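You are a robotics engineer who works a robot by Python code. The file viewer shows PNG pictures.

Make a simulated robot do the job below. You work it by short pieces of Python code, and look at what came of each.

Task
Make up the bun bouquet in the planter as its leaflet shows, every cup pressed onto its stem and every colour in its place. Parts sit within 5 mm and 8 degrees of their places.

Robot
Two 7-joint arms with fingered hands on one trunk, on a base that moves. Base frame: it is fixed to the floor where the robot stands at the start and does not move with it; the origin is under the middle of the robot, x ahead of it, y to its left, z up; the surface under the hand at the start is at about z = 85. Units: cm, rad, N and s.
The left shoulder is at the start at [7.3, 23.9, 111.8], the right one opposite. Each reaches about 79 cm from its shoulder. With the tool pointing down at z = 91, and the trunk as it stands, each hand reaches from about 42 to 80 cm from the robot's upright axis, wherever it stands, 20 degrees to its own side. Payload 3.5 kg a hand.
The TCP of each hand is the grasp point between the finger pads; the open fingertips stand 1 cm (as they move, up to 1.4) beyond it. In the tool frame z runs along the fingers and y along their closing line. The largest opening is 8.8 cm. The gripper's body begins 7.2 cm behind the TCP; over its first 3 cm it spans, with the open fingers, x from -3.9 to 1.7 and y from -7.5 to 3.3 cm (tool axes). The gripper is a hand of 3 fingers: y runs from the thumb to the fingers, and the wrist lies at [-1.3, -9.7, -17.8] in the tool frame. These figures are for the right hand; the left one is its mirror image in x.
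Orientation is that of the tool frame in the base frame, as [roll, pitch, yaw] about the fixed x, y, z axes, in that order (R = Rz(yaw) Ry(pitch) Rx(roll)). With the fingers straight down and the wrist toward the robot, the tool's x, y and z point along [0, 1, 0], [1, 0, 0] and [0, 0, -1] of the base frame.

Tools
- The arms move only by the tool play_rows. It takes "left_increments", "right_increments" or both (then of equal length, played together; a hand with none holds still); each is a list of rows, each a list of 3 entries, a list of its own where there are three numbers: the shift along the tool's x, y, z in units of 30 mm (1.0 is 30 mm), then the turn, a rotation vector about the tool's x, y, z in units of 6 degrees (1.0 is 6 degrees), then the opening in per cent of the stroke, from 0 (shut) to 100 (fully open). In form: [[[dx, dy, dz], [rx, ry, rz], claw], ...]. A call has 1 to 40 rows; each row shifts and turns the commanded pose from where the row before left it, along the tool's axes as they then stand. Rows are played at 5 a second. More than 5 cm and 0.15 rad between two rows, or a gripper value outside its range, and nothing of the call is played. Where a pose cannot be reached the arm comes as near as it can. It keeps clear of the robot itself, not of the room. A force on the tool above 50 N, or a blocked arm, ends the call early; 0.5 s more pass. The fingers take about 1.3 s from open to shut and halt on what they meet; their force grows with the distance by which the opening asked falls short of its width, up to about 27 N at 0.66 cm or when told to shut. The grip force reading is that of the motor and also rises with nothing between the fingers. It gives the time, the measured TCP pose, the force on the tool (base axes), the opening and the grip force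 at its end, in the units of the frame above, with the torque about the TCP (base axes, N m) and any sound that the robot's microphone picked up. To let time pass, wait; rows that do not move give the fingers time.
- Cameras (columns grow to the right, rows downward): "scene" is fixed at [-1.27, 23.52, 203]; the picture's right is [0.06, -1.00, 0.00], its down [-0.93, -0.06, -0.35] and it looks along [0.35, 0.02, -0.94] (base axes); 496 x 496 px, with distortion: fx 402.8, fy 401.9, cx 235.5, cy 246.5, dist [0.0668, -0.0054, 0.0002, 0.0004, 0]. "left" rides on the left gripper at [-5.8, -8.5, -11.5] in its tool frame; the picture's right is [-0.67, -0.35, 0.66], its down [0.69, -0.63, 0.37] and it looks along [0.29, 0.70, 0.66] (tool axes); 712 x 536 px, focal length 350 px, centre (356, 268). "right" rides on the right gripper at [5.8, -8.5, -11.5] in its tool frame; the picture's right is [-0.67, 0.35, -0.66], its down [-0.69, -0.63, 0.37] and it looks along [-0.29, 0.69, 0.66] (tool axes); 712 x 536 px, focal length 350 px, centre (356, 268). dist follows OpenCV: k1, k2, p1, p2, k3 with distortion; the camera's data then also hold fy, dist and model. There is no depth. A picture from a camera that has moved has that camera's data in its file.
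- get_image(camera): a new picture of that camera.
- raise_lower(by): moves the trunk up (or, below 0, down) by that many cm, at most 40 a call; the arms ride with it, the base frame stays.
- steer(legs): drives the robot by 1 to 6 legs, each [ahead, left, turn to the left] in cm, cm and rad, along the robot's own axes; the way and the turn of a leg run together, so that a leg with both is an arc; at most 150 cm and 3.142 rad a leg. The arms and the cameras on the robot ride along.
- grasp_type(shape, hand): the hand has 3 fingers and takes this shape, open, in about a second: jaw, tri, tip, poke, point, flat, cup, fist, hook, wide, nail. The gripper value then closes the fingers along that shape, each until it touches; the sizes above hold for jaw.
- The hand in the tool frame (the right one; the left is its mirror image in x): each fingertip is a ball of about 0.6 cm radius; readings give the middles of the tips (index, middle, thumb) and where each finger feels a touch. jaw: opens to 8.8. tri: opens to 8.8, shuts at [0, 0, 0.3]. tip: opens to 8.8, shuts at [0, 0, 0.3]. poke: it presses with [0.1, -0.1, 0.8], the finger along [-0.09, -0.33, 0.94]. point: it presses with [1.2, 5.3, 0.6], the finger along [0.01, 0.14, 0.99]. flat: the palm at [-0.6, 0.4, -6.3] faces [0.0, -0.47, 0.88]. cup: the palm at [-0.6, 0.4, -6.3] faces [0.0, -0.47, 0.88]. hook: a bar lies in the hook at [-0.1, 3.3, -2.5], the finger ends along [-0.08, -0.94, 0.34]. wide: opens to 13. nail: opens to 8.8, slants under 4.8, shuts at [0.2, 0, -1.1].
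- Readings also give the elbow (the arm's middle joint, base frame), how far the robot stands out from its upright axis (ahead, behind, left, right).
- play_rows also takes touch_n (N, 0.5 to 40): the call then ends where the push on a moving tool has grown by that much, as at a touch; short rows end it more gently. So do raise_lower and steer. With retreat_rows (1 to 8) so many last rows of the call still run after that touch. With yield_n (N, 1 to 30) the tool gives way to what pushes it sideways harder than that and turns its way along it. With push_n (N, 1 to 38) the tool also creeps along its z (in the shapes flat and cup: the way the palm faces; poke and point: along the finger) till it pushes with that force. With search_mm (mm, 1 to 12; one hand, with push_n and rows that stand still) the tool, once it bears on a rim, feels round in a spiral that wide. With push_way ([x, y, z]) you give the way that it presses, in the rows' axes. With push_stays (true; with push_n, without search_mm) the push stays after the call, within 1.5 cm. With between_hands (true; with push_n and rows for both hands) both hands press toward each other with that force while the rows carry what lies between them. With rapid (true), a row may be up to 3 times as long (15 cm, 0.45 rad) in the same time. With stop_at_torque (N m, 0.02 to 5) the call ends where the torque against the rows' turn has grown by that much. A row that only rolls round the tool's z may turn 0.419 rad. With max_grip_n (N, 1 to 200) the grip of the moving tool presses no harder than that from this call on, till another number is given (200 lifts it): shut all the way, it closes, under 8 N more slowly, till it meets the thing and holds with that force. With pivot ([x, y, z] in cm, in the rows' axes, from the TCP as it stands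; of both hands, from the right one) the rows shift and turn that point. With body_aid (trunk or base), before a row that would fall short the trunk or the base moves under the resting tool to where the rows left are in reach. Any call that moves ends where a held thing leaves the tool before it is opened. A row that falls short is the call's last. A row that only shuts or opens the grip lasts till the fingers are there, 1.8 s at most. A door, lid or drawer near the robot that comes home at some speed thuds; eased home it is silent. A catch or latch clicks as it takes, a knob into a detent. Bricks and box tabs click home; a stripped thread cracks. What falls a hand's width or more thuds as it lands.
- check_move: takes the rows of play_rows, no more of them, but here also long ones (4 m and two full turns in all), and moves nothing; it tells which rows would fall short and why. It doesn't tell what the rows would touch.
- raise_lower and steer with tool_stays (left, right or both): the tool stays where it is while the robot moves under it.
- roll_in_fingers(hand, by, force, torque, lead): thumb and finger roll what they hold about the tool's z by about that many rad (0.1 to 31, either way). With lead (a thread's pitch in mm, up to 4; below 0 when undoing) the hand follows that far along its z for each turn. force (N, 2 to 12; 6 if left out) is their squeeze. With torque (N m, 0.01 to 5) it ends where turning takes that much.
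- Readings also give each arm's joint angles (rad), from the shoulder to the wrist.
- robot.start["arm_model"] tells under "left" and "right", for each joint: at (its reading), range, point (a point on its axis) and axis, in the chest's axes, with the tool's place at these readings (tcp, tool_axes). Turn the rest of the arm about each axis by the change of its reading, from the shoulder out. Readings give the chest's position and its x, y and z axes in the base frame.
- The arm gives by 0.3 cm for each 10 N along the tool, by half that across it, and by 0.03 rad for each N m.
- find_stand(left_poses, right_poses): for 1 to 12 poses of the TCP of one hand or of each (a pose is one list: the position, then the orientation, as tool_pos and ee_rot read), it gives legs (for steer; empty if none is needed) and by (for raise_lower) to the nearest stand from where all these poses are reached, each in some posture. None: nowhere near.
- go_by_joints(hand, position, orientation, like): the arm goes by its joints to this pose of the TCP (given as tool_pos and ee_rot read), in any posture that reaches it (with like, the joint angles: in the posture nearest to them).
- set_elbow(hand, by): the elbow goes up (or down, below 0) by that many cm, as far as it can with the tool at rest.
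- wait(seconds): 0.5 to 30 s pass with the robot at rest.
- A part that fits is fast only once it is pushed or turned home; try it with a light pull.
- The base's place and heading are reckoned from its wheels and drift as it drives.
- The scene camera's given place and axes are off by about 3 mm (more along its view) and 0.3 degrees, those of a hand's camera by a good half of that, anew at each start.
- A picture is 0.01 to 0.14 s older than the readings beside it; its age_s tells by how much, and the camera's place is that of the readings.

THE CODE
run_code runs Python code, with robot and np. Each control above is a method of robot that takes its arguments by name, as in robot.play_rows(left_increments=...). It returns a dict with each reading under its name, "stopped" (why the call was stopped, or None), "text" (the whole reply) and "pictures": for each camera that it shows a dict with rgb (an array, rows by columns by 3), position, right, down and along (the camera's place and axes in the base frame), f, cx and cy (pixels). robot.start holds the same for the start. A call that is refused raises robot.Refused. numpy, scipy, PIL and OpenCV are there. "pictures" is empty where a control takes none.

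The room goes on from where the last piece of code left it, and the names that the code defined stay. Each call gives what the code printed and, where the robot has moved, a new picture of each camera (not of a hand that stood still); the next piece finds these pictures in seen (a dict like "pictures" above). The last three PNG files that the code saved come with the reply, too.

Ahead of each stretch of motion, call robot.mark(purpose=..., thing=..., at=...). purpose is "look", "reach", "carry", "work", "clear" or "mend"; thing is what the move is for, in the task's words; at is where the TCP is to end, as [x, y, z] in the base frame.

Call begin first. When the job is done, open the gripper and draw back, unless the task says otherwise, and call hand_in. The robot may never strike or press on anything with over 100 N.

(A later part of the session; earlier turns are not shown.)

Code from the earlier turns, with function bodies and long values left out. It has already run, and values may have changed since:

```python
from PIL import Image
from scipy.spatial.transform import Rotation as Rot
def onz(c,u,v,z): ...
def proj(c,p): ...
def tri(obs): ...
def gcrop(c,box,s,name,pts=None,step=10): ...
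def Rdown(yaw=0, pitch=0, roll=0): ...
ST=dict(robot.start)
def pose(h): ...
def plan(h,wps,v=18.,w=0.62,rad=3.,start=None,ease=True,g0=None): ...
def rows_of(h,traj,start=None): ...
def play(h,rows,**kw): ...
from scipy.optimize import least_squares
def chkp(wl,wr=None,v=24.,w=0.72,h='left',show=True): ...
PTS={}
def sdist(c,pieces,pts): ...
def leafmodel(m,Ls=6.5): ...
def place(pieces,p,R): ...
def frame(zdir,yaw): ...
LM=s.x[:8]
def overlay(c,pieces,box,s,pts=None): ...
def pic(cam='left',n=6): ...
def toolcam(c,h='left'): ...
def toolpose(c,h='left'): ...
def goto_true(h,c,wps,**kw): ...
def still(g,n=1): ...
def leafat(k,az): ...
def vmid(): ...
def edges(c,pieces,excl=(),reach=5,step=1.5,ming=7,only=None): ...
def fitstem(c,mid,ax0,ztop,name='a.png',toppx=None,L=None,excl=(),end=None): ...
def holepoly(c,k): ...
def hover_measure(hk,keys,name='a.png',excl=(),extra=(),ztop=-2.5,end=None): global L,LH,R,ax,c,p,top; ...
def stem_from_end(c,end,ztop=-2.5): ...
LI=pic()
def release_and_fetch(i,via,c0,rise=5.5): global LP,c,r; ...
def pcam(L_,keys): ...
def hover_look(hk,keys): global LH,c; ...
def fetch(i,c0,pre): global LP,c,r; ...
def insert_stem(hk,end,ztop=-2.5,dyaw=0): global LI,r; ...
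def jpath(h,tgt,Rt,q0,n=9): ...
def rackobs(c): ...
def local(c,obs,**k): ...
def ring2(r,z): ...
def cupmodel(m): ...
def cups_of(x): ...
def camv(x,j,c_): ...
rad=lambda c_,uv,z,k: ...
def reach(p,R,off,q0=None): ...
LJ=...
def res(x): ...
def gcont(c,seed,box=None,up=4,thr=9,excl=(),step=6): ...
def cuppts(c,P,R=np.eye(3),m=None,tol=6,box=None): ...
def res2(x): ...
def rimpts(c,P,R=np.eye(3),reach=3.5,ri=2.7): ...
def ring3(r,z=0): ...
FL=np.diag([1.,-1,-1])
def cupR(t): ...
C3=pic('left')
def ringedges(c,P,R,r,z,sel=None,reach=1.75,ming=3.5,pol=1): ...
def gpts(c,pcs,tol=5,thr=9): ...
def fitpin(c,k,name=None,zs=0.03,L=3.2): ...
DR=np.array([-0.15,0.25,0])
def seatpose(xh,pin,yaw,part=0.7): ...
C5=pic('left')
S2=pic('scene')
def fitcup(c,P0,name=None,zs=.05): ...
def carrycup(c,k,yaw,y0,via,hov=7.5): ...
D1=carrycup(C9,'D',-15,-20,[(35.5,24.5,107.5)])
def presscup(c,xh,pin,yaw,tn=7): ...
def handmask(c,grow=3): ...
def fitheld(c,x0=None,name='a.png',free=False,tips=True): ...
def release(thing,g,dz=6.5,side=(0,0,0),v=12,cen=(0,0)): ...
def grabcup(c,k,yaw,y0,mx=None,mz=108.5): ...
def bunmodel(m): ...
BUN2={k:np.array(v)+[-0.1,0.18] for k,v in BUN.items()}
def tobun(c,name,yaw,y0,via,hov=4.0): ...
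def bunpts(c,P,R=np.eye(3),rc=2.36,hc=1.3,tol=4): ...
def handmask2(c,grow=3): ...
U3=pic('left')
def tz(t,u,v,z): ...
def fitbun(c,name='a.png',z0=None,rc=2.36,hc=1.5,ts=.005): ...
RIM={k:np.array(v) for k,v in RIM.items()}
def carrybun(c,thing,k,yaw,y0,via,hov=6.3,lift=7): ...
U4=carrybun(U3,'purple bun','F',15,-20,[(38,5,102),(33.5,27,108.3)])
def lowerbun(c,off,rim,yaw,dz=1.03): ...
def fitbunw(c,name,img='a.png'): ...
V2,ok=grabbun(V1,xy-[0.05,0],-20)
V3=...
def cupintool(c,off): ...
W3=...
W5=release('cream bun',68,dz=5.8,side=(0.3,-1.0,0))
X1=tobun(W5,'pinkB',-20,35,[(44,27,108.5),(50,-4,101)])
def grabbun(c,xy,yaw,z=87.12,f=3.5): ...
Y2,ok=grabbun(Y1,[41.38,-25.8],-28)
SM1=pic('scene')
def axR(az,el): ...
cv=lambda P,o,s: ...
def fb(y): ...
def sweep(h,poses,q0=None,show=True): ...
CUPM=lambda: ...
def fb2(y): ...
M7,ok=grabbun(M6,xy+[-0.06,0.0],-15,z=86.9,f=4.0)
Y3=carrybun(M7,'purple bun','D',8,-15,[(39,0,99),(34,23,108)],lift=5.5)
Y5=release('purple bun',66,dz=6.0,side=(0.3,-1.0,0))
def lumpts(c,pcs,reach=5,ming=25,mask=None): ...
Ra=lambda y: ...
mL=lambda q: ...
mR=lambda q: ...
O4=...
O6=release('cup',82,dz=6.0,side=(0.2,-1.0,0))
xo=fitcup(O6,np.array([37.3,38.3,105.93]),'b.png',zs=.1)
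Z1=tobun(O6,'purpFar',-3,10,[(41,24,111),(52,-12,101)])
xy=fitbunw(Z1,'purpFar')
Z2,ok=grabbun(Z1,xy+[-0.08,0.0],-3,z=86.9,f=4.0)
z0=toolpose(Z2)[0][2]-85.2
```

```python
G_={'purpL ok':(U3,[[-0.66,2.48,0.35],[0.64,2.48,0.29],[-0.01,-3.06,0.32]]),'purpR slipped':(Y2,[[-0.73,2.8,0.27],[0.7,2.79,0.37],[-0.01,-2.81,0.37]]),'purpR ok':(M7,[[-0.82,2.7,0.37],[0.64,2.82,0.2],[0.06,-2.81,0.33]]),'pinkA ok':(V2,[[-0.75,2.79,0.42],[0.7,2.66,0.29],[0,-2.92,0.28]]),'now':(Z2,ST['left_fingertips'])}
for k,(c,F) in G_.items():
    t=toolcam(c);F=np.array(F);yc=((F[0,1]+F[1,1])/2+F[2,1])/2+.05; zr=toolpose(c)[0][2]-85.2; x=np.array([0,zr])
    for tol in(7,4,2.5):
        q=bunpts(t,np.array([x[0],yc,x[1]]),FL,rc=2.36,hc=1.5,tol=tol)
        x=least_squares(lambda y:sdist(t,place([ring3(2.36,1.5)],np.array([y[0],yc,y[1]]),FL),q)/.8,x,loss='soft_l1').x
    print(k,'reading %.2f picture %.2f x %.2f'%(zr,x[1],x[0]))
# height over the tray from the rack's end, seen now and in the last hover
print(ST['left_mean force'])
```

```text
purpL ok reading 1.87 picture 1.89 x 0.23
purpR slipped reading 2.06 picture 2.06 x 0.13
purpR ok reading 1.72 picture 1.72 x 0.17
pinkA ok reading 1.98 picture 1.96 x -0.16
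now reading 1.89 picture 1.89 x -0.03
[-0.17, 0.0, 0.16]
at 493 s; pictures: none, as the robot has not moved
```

```python
Z3=carrybun(Z2,'purple bun','O',10,-3,[(50,-8,98),(40,22,110.5)],lift=5.5,hov=6.0)
if not ST['stopped']:
    xb=fitbun(Z3,z0=z0); xc=fitcup(Z3,RIM['O'],'b.png')
```

```text
t=499.0 left pos=[ 37.82  38.29 111.53] yaw=9.5 z_ax=[-0.003, -0.005, -1.0] F=[-0.5, -0.9, -0.9] T=[0.01, 0.01, 0.01] open=4.21 ff=3.9 stopped=None
[2.395, 2.012, -2.012, 1.316, 2.199, -1.424, 0.297] [1.95, 27.89, 121.48] [[-0.73, 2.53, 0.31], [0.69, 2.4, 0.3], [-0.03, -3.14, 0.31]] [[-0.66, 2.09, 0.3], [0.66, 2.03, 0.29], [-0.05, -2.59, 0.22]]
bun base in tool [-0.09 -0.19  1.87] tilt [0.05 0.07] 87 cost 8.2
cup rim [ 37.33  38.22 105.89] tilt [2.1  1.37] n 108 70 cost 15.5
at 499 s; pictures: scene, left, a.png, b.png
```

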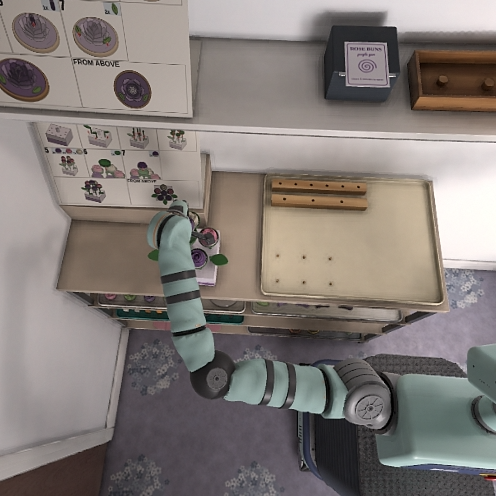

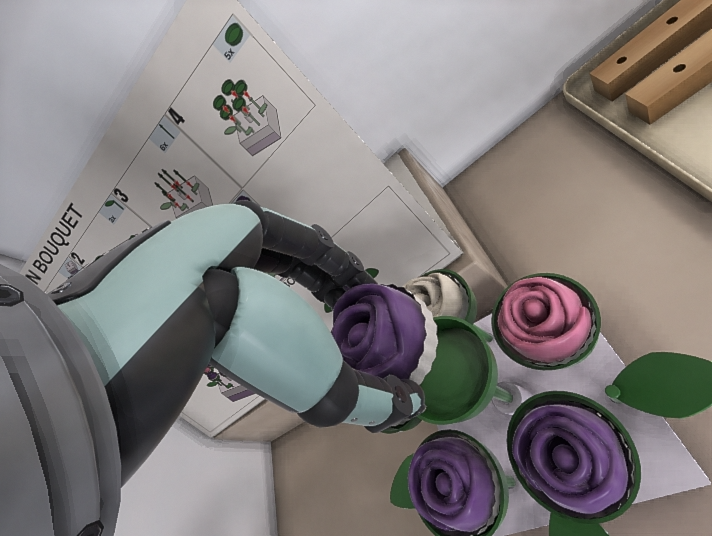

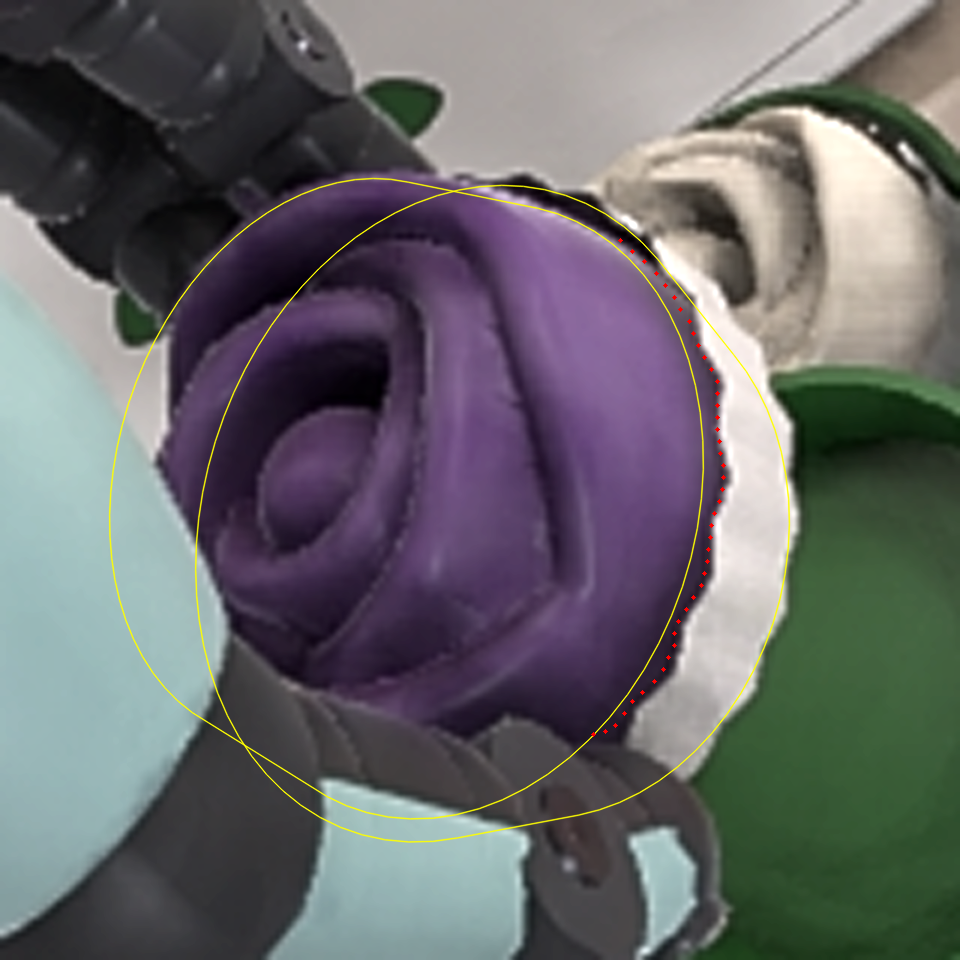

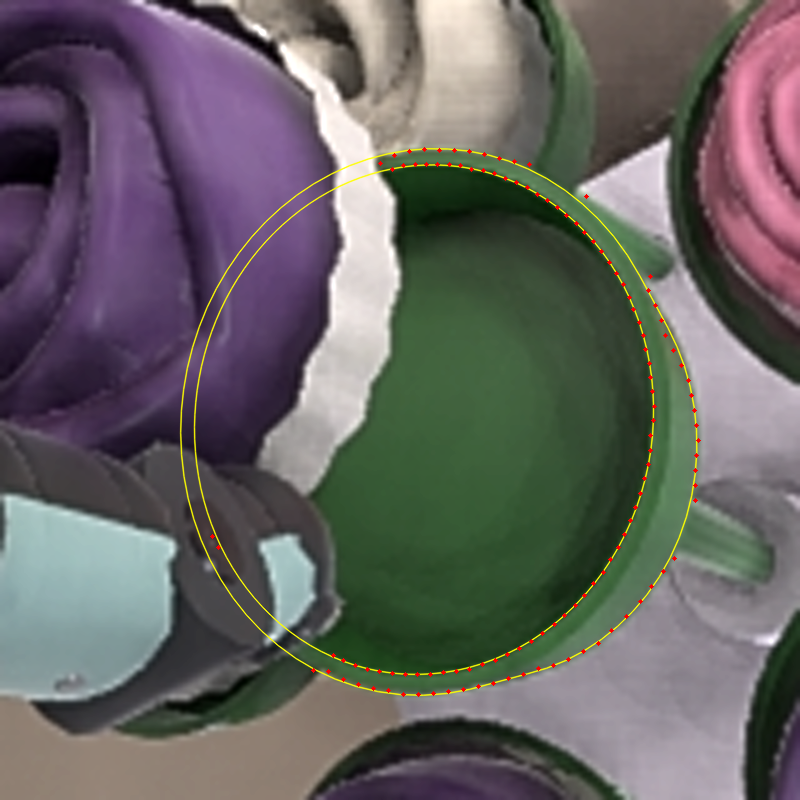

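```python
pts=[proj(Z3,PTS['hO']+DR+ring2(1.0,0)[::4]),proj(Z3,np.array([PTS['hO']+DR]))]
gcrop(Z3,(470,355,560,440),10,'a.png',pts=np.concatenate([np.atleast_2d(p_) for p_ in pts]))
pcs=[]
for k in 'BDFA':
    h=PTS['h'+k]+DR; pcs+=[ring3(2.84)+[h[0],h[1],101.94],ring3(2.45)+[h[0],h[1],102.25]]
Image.fromarray(overlay(Z3,pcs,(395,255,660,536),3.6,[proj(Z3,np.r_[(PTS['h'+k]+DR)[:2],103.65]) for k in 'BDFA'])).save('b.png')
gcrop(Y5,(380,235,620,500),4,'c.png',pts=[proj(Y5,PTS[k]+DR) for k in('pFR','hB','hD','hC','hH')])
```

```text
at 499 s; pictures: a.png, b.png, c.png
```

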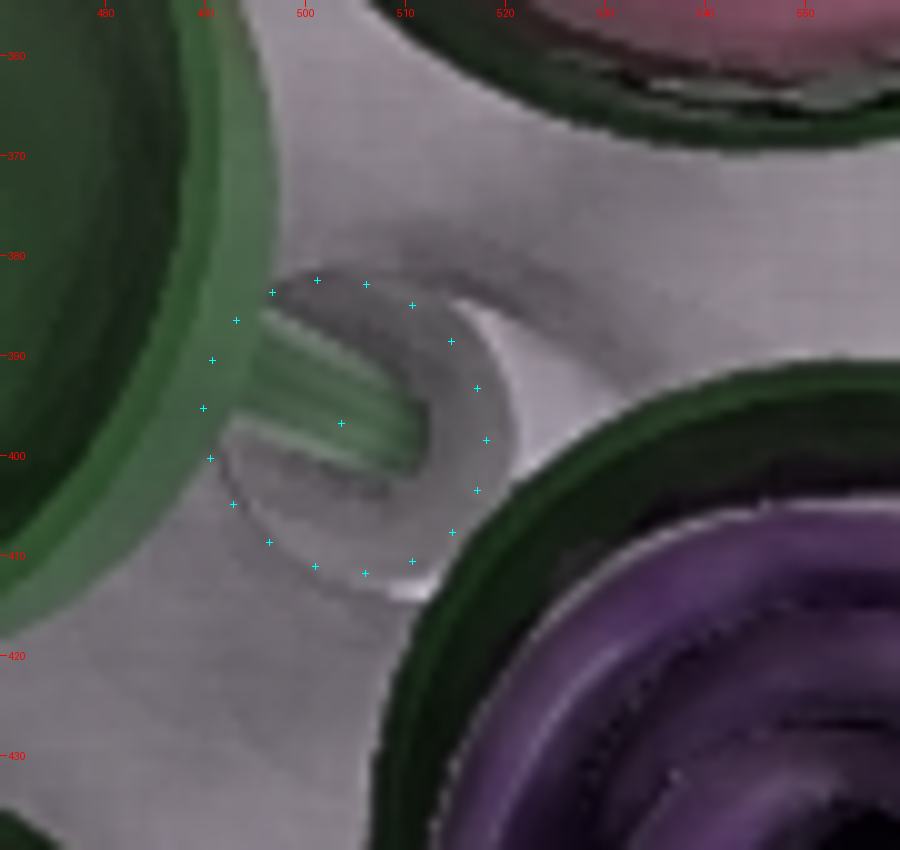

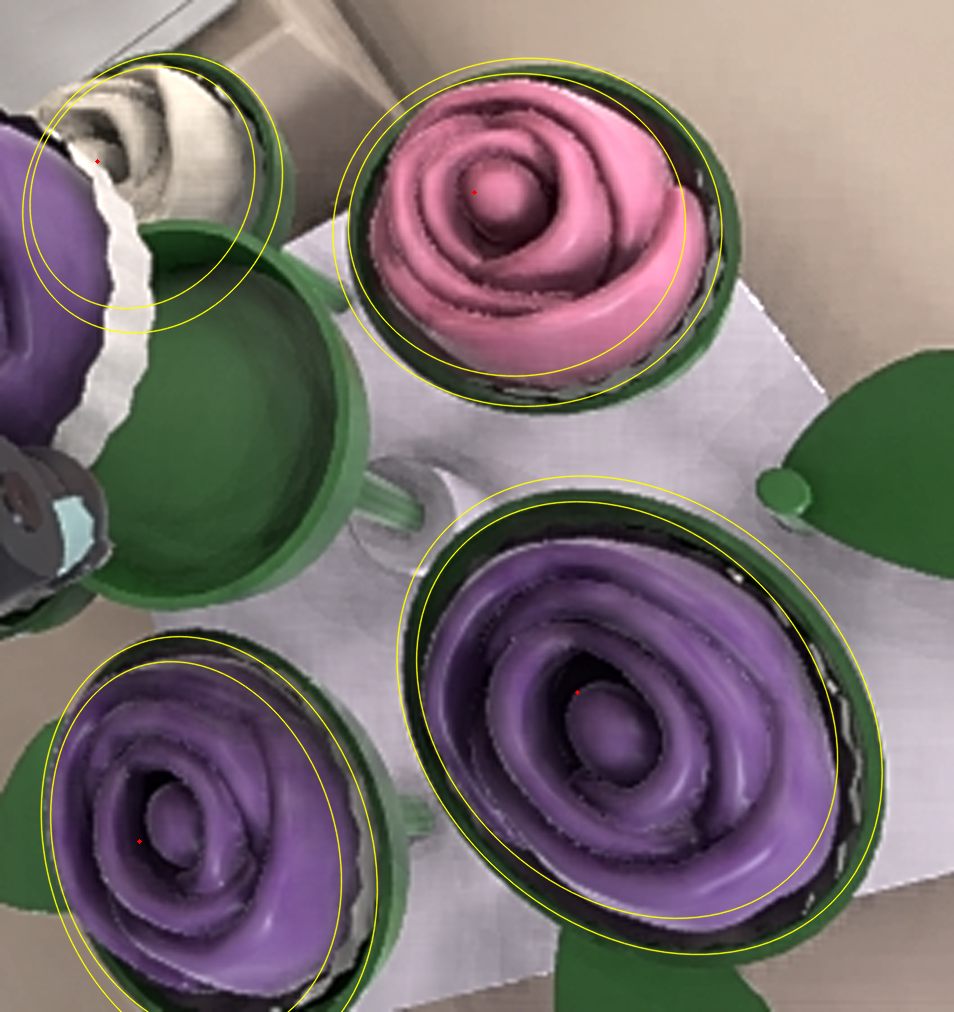

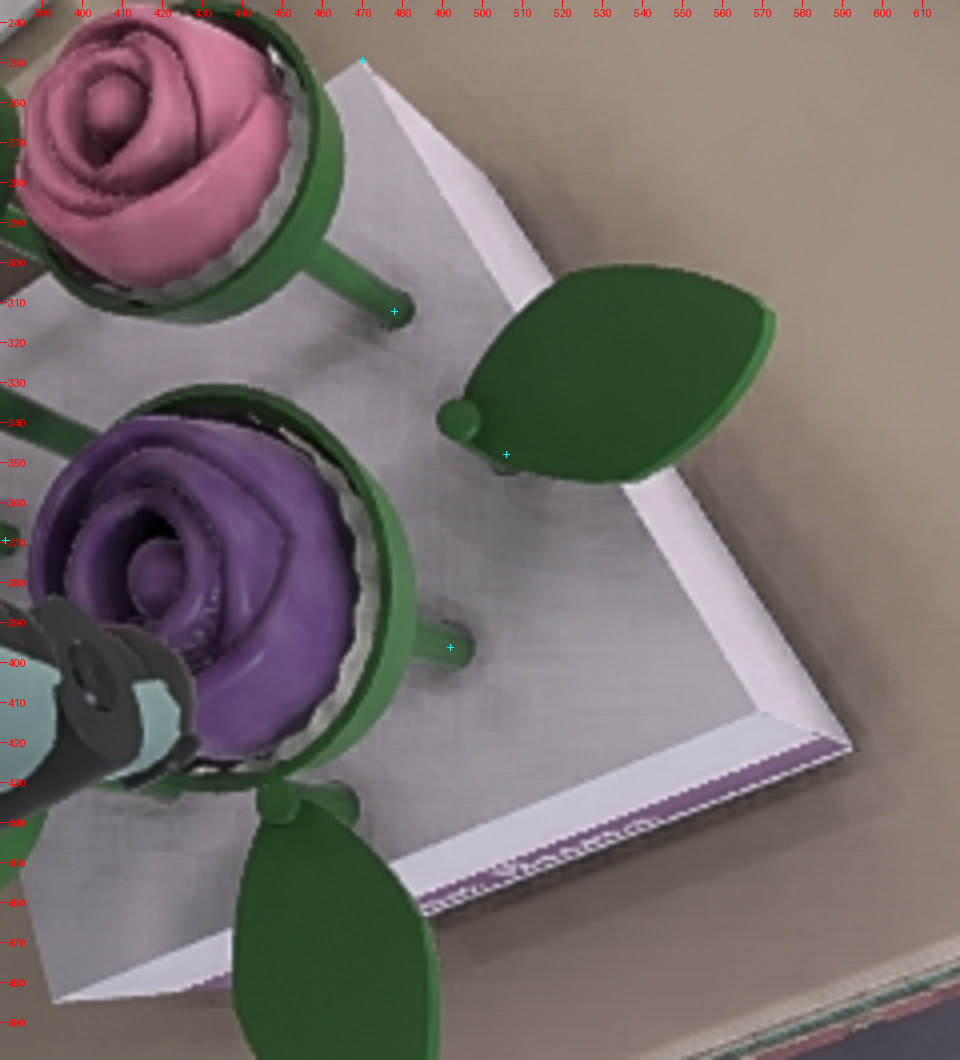

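```python
Z4=lowerbun(Z3,[-0.12,-0.19],[37.24,38.30,xc[2]],10,dz=1.02)
ct=cupintool(Z4,[-0.2,-0.12])
```

```text
t=501.7 left pos=[ 37.38  38.44 107.03] yaw=10.1 z_ax=[0.006, -0.001, -1.0] F=[0.1, -0.8, 0.4] T=[0.0, 0.03, 0.02] open=4.21 ff=4.0 stopped=None
HEARD None off target [-0.05  0.01  0.13] [[-0.71, 2.06, 0.27], [0.59, 2.11, 0.31], [-0.05, -2.59, 0.22]]
cup rim in tool [-0.17 -0.13  1.03] 79
at 502 s; pictures: scene, left, a.png
```

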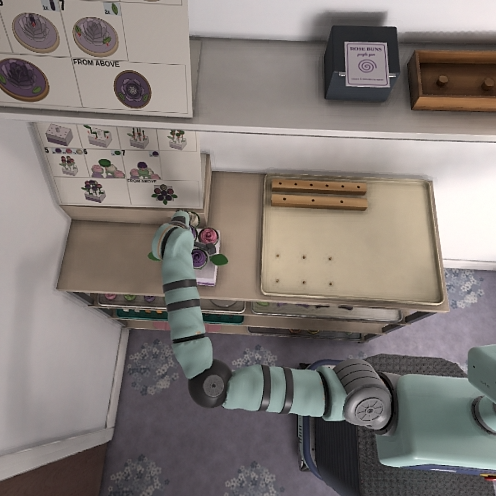

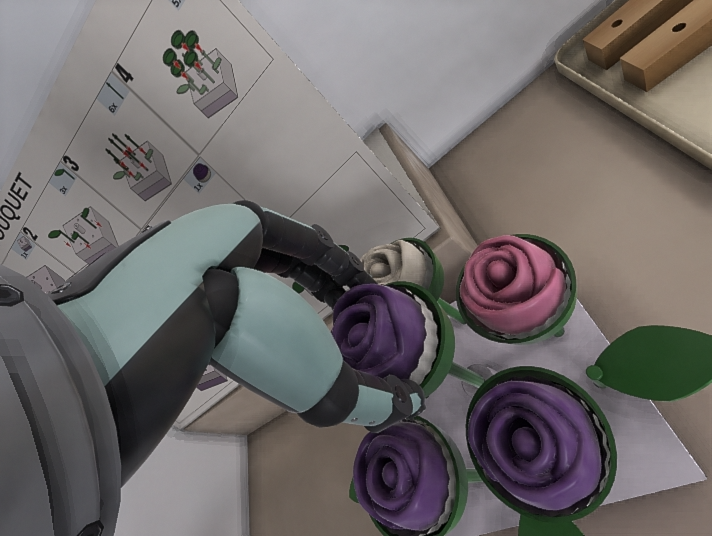

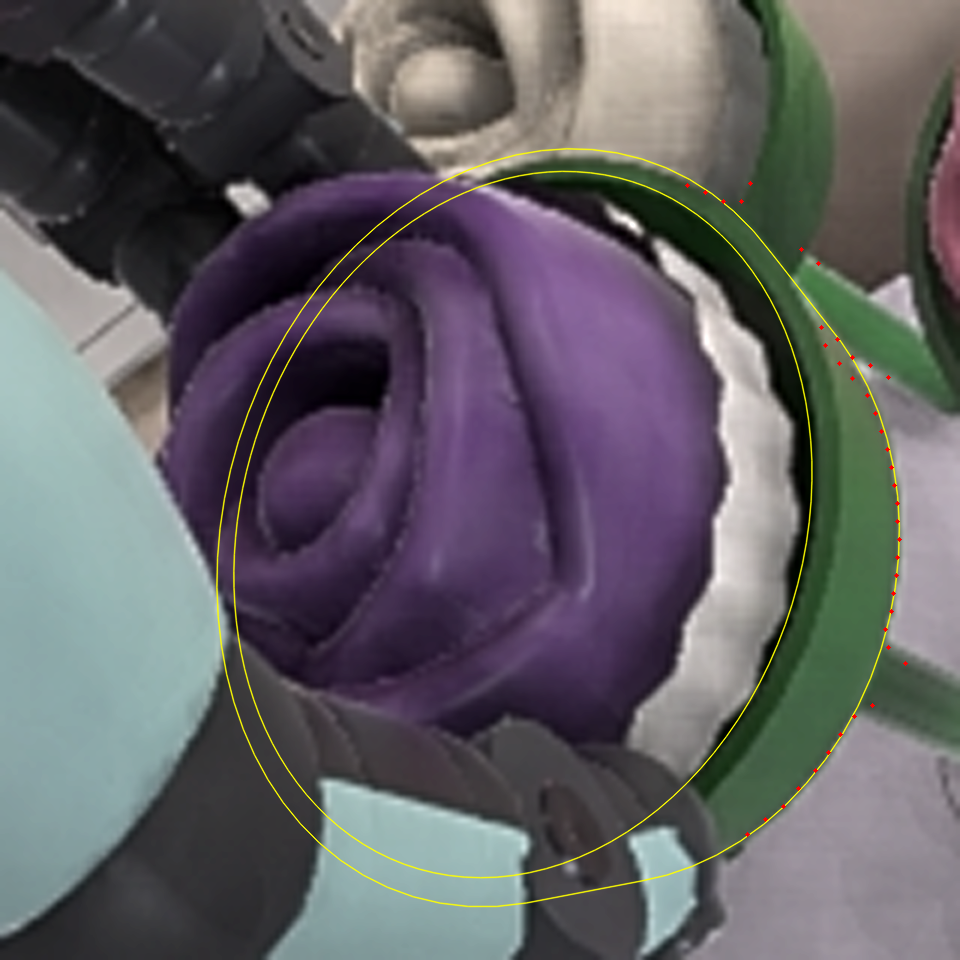

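```python
p,R=pose('left'); robot.mark(purpose='clear',thing='purple bun',at=(p+[0,0,10]).tolist())
rows=still(69)+rows_of('left',plan('left',[(p+[0,0,4],R,69),(p+[0,0,10],R,90)],v=12,g0=69))
ck=robot.check_move(left_increments=rows)['text']; print(ck[:120])
if 'fall short' not in ck:
    r=play('left',rows); print(r.get('heard'))
    Z5=pic('left'); gcrop(Z5,(370,260,690,536),3.2,'a.png')
```

```text
every row is in reach
left fingertips at the last pose, as now bent (base frame): [[39.8, 38.2, 116.8], [39.4, 39.6, 116
t=504.6 left pos=[ 37.34  38.39 117.  ] yaw=10.1 z_ax=[0.006, -0.003, -1.0] F=[-0.1, 0.3, -0.2] T=[-0.02, -0.01, 0.01] open=7.96 ff=0.2 stopped=None
None
at 505 s; pictures: scene, left, a.png
```

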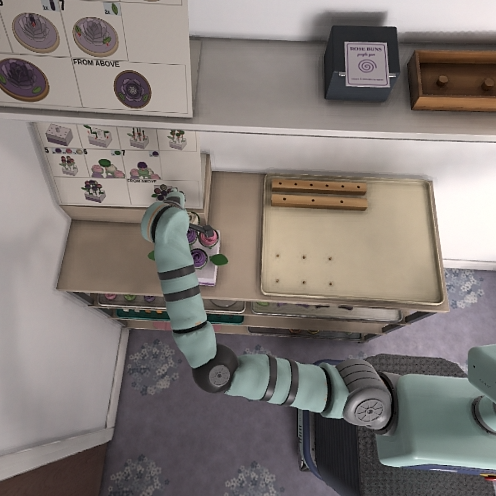

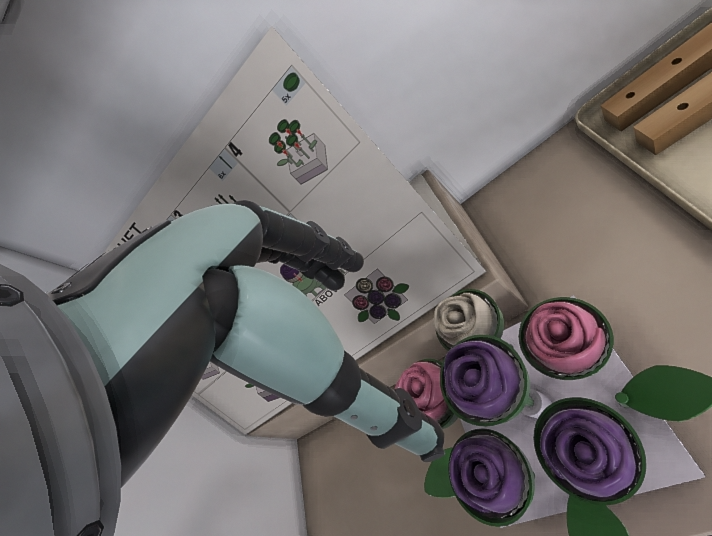

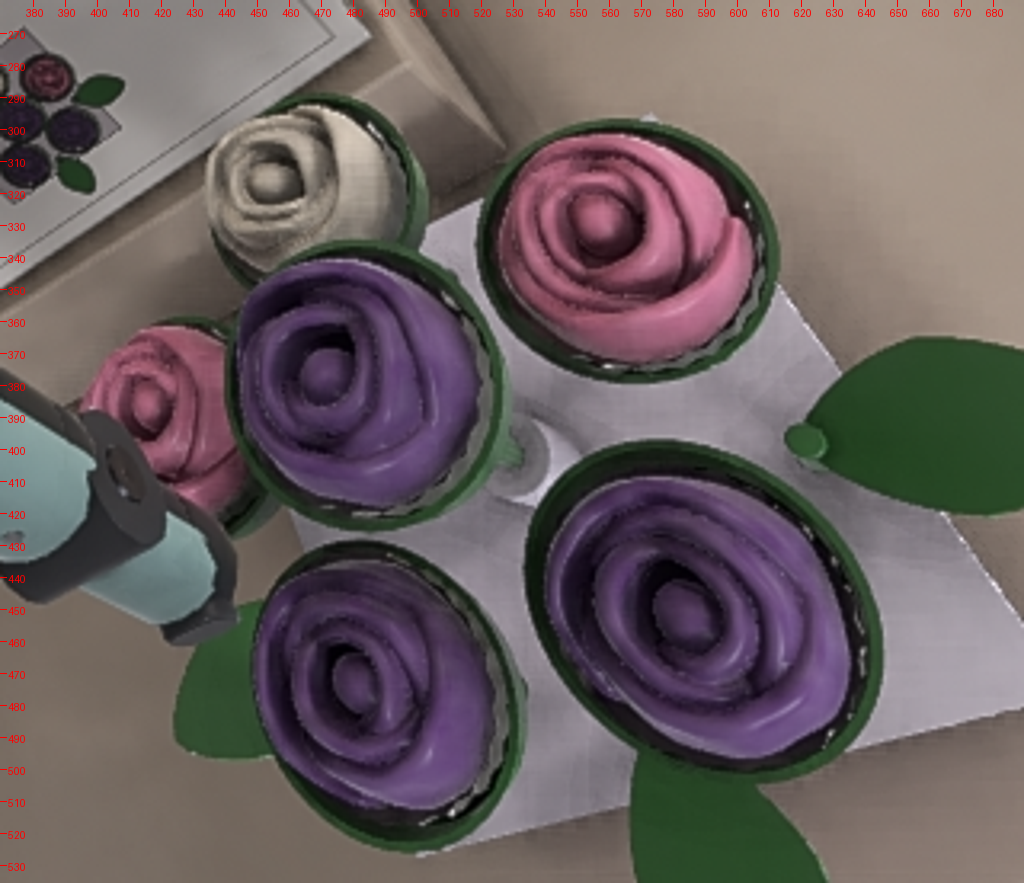

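```python
E_=np.array([36.,17.,112.]); robot.mark(purpose='clear',thing='bouquet',at=E_.tolist())
r=goto_true('left',Z5,[(np.array([36.8,28,116.]),Rdown(9,0,22),100),(E_,Rdown(8,0,48),100)],v=15,w=.55,rad=5)
Z6=pic('left'); print(ST['left_joint angles'],ST['left_elbow'])
uv=proj(Z6,np.array([37.2,38.4,99.])).astype(int); bx=(max(uv[0]-150,0),max(uv[1]-150,0),min(uv[0]+170,712),min(uv[1]+150,536)); gcrop(Z6,bx,3.3,'a.png',step=20)
SE=pic('scene'); gcrop(SE,(135,195,245,300),9,'b.png')
```

```text
t=507.7 left pos=[ 35.98  17.13 111.92] yaw=8.1 z_ax=[-0.107, 0.738, -0.667] F=[-0.2, 0.3, -0.1] T=[-0.01, 0.02, 0.02] open=8.22 ff=0.0 stopped=None
[2.443, 1.709, -2.007, 2.309, 1.803, -2.183, 1.517] [9.22, 24.82, 127.06]
at 510 s; pictures: scene, left, a.png, b.png
```

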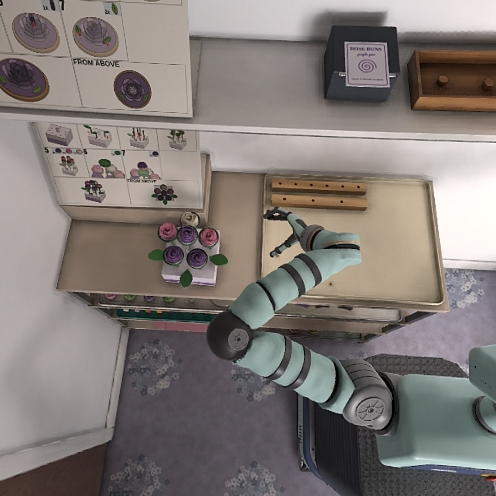

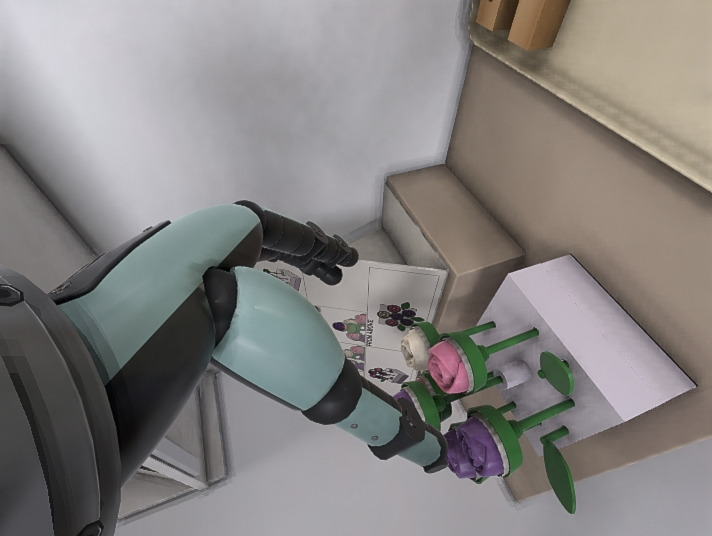

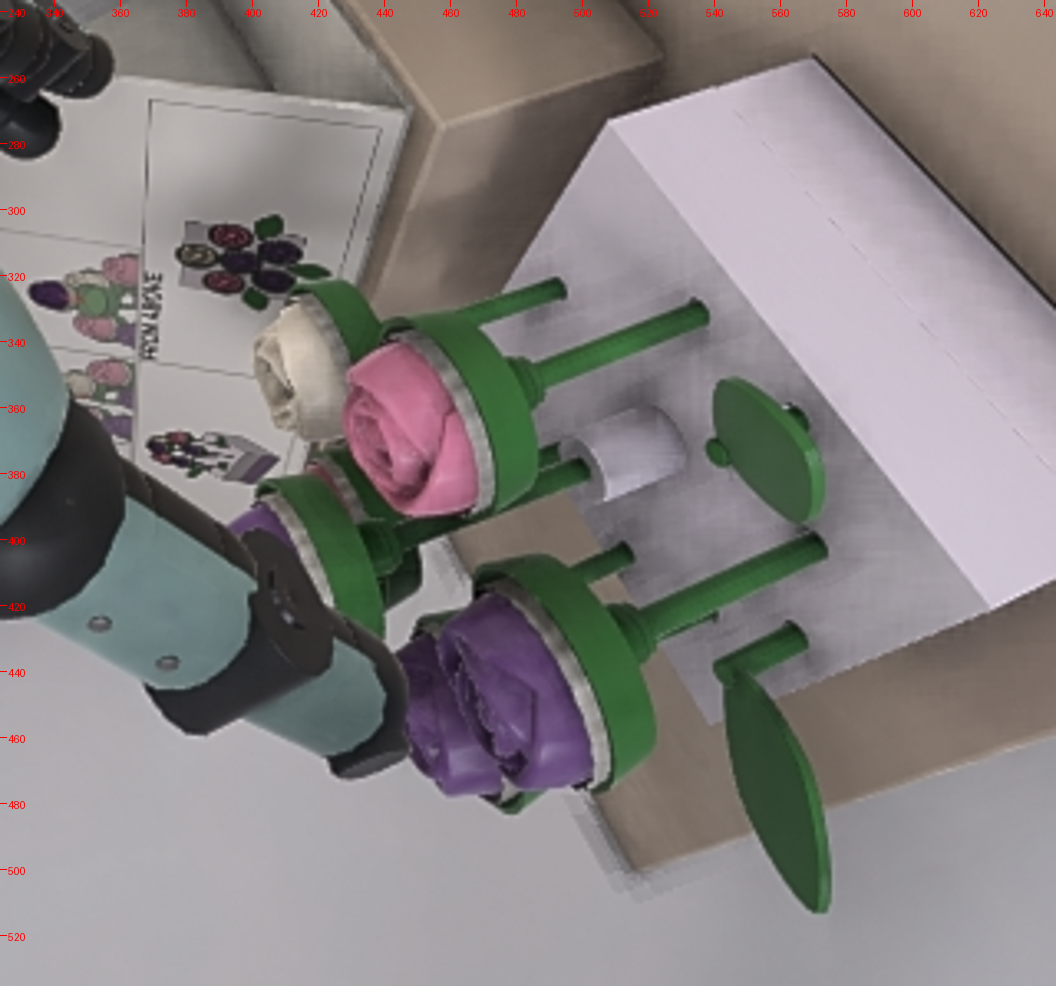

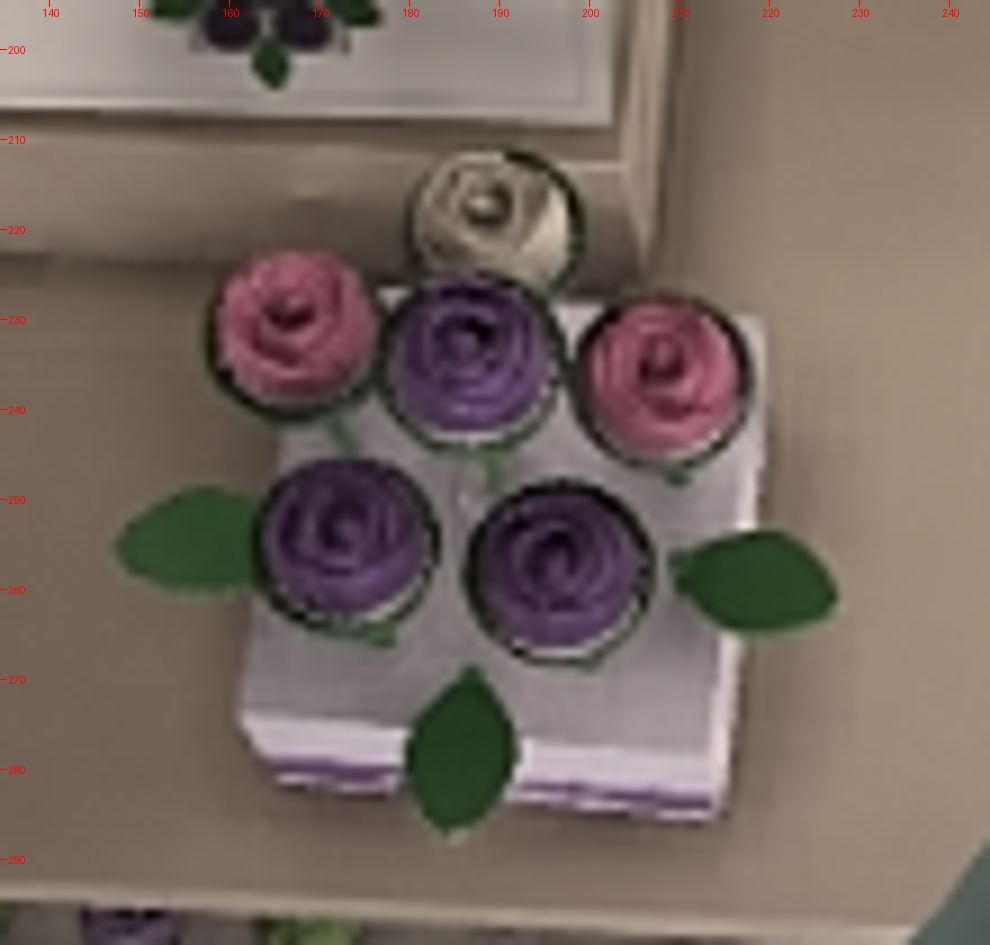

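```python
def lf(k,az,d=DR): return [P+d for P in leafat(k,az)]
TG=dict(G=105.8,E=177.8,C=-110.2)
def fitaz(c,k,d,tol=4):
    az=TG[k]; x=np.r_[az,0,0.]
    for t_ in(tol,tol*.6):
        pcs=lf(k,x[0],d+[x[1],x[2],0]); q=gpts(c,pcs,tol=t_)
        oth=[np.r_[ring3(2.95,0),ring3(2.6,-1.6),ring3(2.2,2.1)]+RIM[j]-DR+d for j in RIM]; q=q[sdist(c,oth,q)>1.5]
        s=least_squares(lambda y:np.r_[sdist(c,lf(k,y[0],d+[y[1],y[2],0]),q)/.6/np.sqrt(max(1,len(q)/30)),y[1:]/.08],x,loss='soft_l1',diff_step=None,x_scale=[2,.1,.1]);x=s.x
    return x,len(q)
for nm,c,ks,d in[('scene',SE,'GEC',np.zeros(3)),('Z6',Z6,'EC',DR),('Y5',Y5,'EC',DR),('V3',V3,'G',DR),('W5',W5,'G',DR)]:
    for k in ks:
        try: x,n=fitaz(c,k,d,2.5 if nm=='scene' else 5); print(nm,k,'heading %.1f (off %.1f)'%(x[0],x[0]-TG[k]),x[1:],n)
        except Exception as e: print(nm,k,'fail',e)
Image.fromarray(overlay(SE,sum([lf(k,TG[k],np.zeros(3)) for k in TG],[]),(135,225,245,300),9)).save('a.png')
b5=dict(A=(270,181),B=(601,215),D=(684,616),F=(355,682),H=(150,402),O=(323,375)); bs=dict(A=(487,205),B=(659,366),D=(557,560),F=(341,533),H=(288,308),O=(467,343))
for k in b5:
    u=cv([b5[k]],(370,260),3.2)[0]; v=cv([bs[k]],(135,195),9)[0]; Ss=dict(SE); Ss['position']=np.array(SE['position'])+DR
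    print(k,tri([(Z5,*u),(Ss,*v)]),'ray at seat height',onz(Z5,*u,RIM[k][2]-1.17+2.95)[:2]-(PTS['h'+k]+DR)[:2])
pcs=sum([[ring3(2.45)+np.r_[(PTS['h'+k]+DR)[:2],RIM[k][2]+.3],ring3(2.84)+np.r_[(PTS['h'+k]+DR)[:2],RIM[k][2]]] for k in 'ABDO'],[])
Image.fromarray(overlay(Z6,pcs,(385,305,545,495),5,[proj(Z6,PTS['h'+k]+DR) for k in 'ABO'])).save('b.png')
```

```text
scene G heading 111.7 (off 5.9) [-0.03  0.02] 27
scene E heading 182.9 (off 5.1) [-0.15  0.  ] 39
scene C heading -111.6 (off -1.4) [-0.03 -0.09] 39
Z6 E heading 186.4 (off 8.6) [-0.16 -0.32] 198
Z6 C heading -108.5 (off 1.7) [-0.14 -0.48] 112
Y5 E heading 181.8 (off 4.0) [-0.16 -0.16] 184
Y5 C heading -108.9 (off 1.3) [-0.1  -0.21] 194
V3 G heading 110.0 (off 4.2) [-0.04 -0.02] 103
W5 G heading 105.8 (off 0.0) [0. 0.] 0
A (array([ 42.8 ,  38.52, 104.3 ]), [0.03, 0.03]) ray at seat height [0.26 0.34]
B (array([40.42, 33.37, 98.35]), [0.19, 0.19]) ray at seat height [-0.04 -0.26]
D (array([ 31.94,  35.49, 103.71]), [0.01, 0.01]) ray at seat height [-0.44  0.05]
F (array([ 32.84,  42.06, 102.6 ]), [0.06, 0.06]) ray at seat height [ 0.1 -0.5]
H (array([ 39.94,  44.39, 102.69]), [0.11, 0.11]) ray at seat height [ 0.56 -0.05]
O (array([ 36.85,  38.11, 108.02]), [0.01, 0.01]) ray at seat height [-0.13 -0.36]
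at 510 s; pictures: a.png, b.png
```

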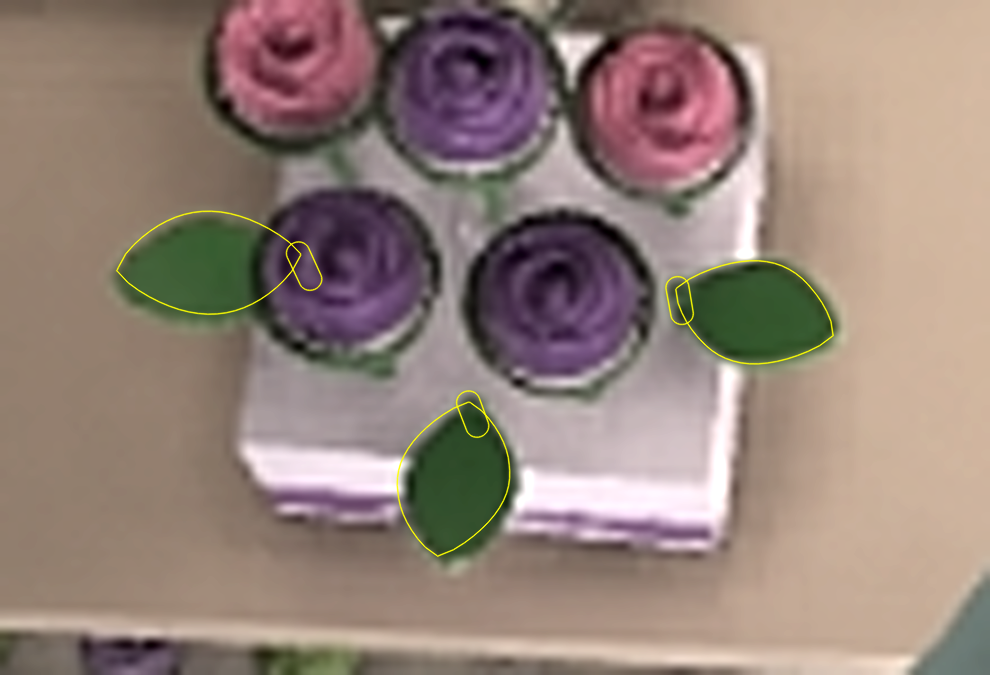

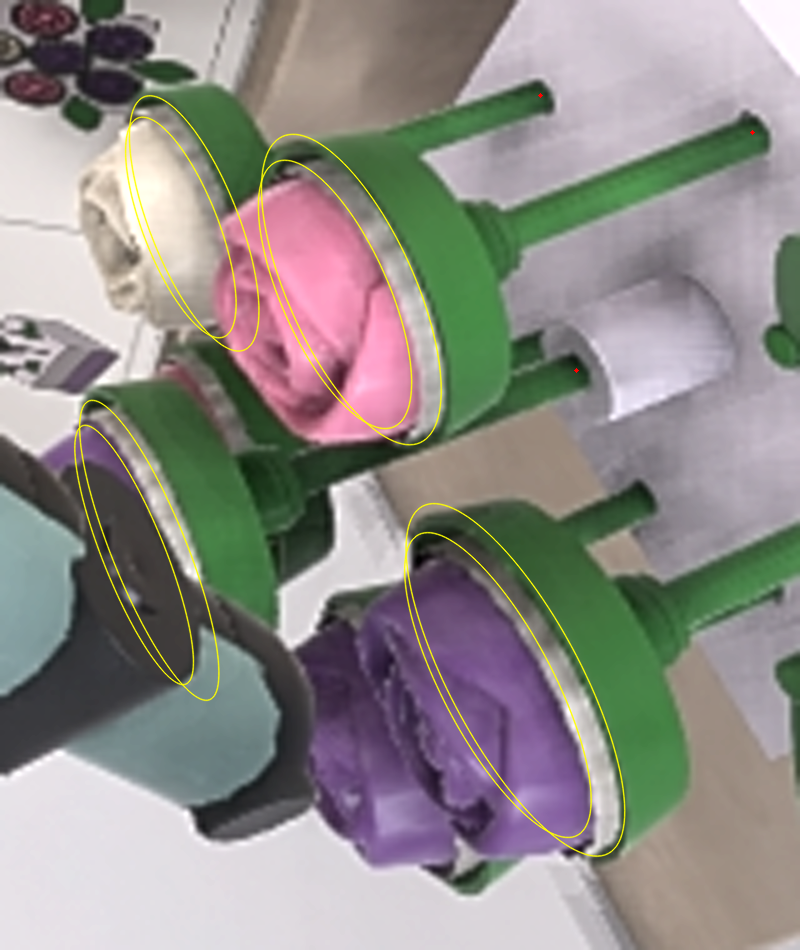

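```python
def lf2(k,y,d):
    az,tx,ty,dx,dy=y; ax=np.array([tx,ty,1.]);ax/=np.linalg.norm(ax)
    return place(leafmodel(LM,2.8),PTS['h'+k]+d+[dx,dy,0]+ax*y_L,frame(ax,np.radians(az)))
print(LM)
ims=[]
for c in (S2,SM1,SE):
    ims.append(overlay(c,sum([lf(k,TG[k],np.zeros(3)) for k in TG],[]),(142,240,232,292),7))
Image.fromarray(np.concatenate(ims,0)).save('a.png')
ims=[]
for c in (LJ,D1,U4,Y3):
    uv=proj(c,PTS['hE']+DR*(c is not LJ)+[-3,0,3.5]).astype(int); b=(uv[0]-75,min(uv[1]-70,396),uv[0]+75,min(uv[1]-70,396)+140)
    ims.append(overlay(c,lf('E',TG['E'],DR*(c is not LJ)),b,3.4))
Image.fromarray(np.concatenate([np.concatenate(ims[:2],1),np.concatenate(ims[2:],1)],0)).save('b.png')
```

```text
[0.37 5.7  1.68 0.32 0.28 0.36 0.   0.74]
at 510 s; pictures: a.png, b.png
```

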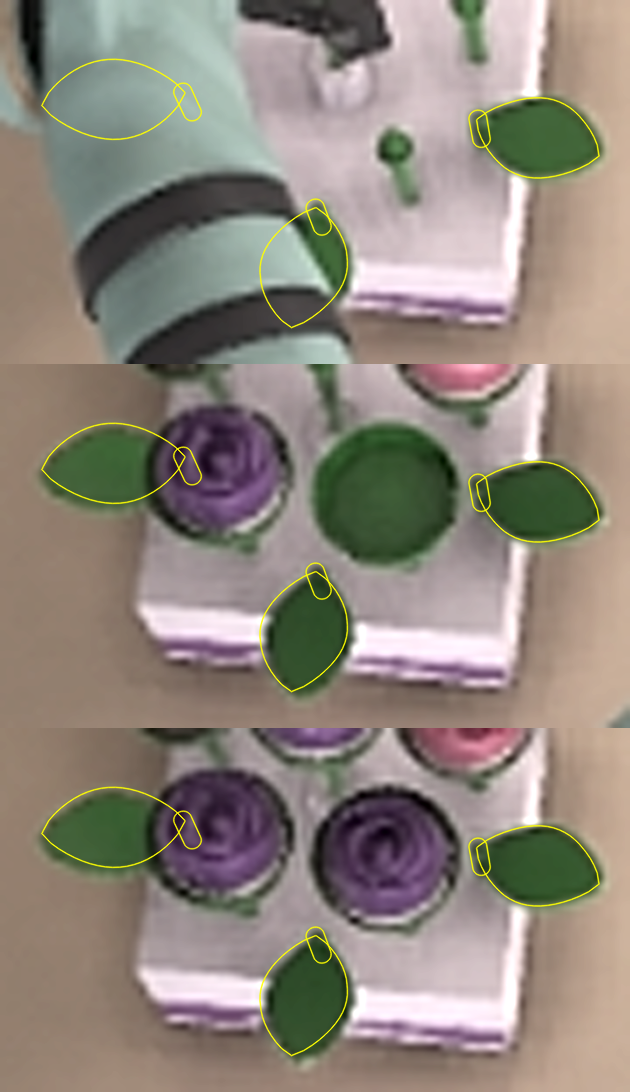

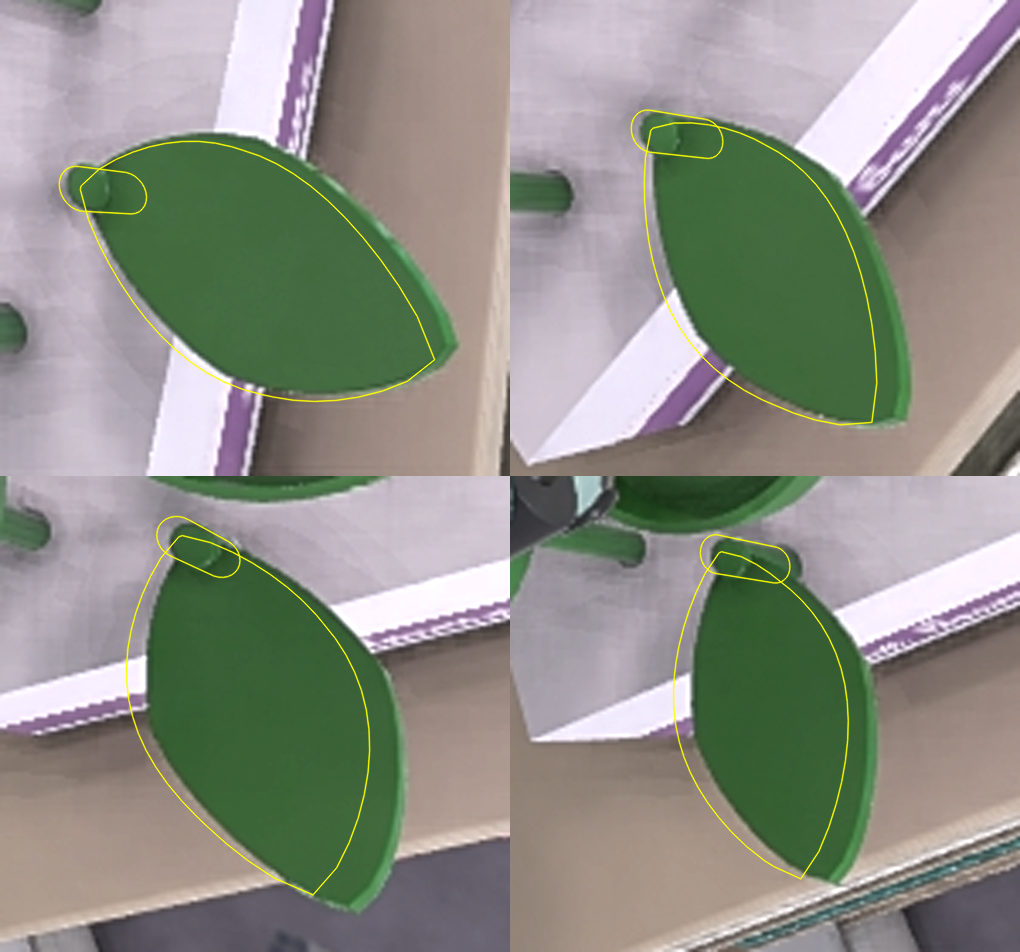

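```python
def fitleaf(k,views):
    hp=PTS['h'+k]; n=len(views)
    def mk(x,j,d):
        Rl=frame(np.array([x[0],x[1],1]),x[2]); return place(leafmodel(LM,x[3]),hp+d+x[4+3*j:7+3*j]+Rl[:,2]*x[3],Rl)
    x=np.r_[0.03*np.cos(np.radians(TG[k])),0.03*np.sin(np.radians(TG[k])),np.radians(TG[k]+2),2.9,np.zeros(3*n)]
    for tol in(9,4,2.5):
        Q=[]
        for j,(c,d,cups) in enumerate(views):
            q=gpts(c,mk(x,j,d),tol=tol if c['f']<380 else tol/3)
            oth=[np.r_[ring3(3.1,0),ring3(2.8,-1.6),ring3(2.3,2.1)]+RIM[i]-DR+d for i in cups]+[np.r_[ring3(.9,93),ring3(.9,100.4)]+np.r_[(PTS['h'+i]+d)[:2],0] for i in 'ABDFH']
            q=q[sdist(c,oth,q)>1.5]; Q.append(q)
        f=lambda y:np.concatenate([sdist(c,mk(y,j,d),Q[j])/.7/np.sqrt(max(1,len(Q[j])/25)) for j,(c,d,_) in enumerate(views)]+[y[:2]/.05,y[4:]/.1])
        s=least_squares(f,x,loss='soft_l1');x=s.x
    Rl=frame(np.array([x[0],x[1],1]),x[2]);R0=frame(np.array([0,0,1.]),np.radians(TG[k]))
    print(k,'heading off %.1f'%(np.degrees(x[2])-TG[k]),'lean',np.degrees(x[:2]),'total %.1f deg'%np.degrees(Rot.from_matrix(R0.T@Rl).magnitude()),'height %.2f'%x[3],[len(q) for q in Q],'cost %.0f'%s.cost)
    return x,[overlay(c,mk(x,j,d),tuple(int(v) for v in (max(0,min(uv[0]-70,572)),max(0,min(uv[1]-70,396)),max(0,min(uv[0]-70,572))+140,max(0,min(uv[1]-70,396))+140)),2.4,Q[j][::4]) for j,(c,d,_) in enumerate(views) for uv in [proj(c,np.concatenate(mk(x,j,d)).mean(0))]]
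Z0=np.zeros(3);ALL='ABDFH'
xe0,_=fitleaf('E',[(LI,Z0,''),(LJ,Z0,''),(D1,DR,'H')])
xe,i1=fitleaf('E',[(Y3,DR,ALL),(Y5,DR,ALL),(Z6,DR,ALL+'O')])
xg0,i2=fitleaf('G',[(C3,DR,''),(C5,DR,''),(D1,DR,'H')])
xg,i3=fitleaf('G',[(W3,DR,ALL),(W5,DR,ALL),(O4,DR,ALL)])
xcl,i4=fitleaf('C',[(Y5,DR,ALL),(O6,DR,ALL+'O'),(Z6,DR,ALL+'O')])
Image.fromarray(np.concatenate([np.concatenate(i,1) for i in(i1,i2,i3,i4)],0)).save('a.png')
```

```text
E heading off 1.5 lean [-2.71 -2.09] total 3.7 deg height 3.13 [346, 263, 253] cost 17
E heading off 2.8 lean [-2.5 -2.3] total 4.4 deg height 2.92 [218, 201, 198] cost 18
G heading off 1.5 lean [-1.5  -0.82] total 2.3 deg height 2.90 [257, 316, 156] cost 28
G heading off 1.6 lean [-0.85  2.96] total 3.5 deg height 3.17 [97, 88, 32] cost 26
C heading off 2.6 lean [-1.78 -2.78] total 4.2 deg height 2.87 [194, 263, 102] cost 15
at 510 s; pictures: a.png
```

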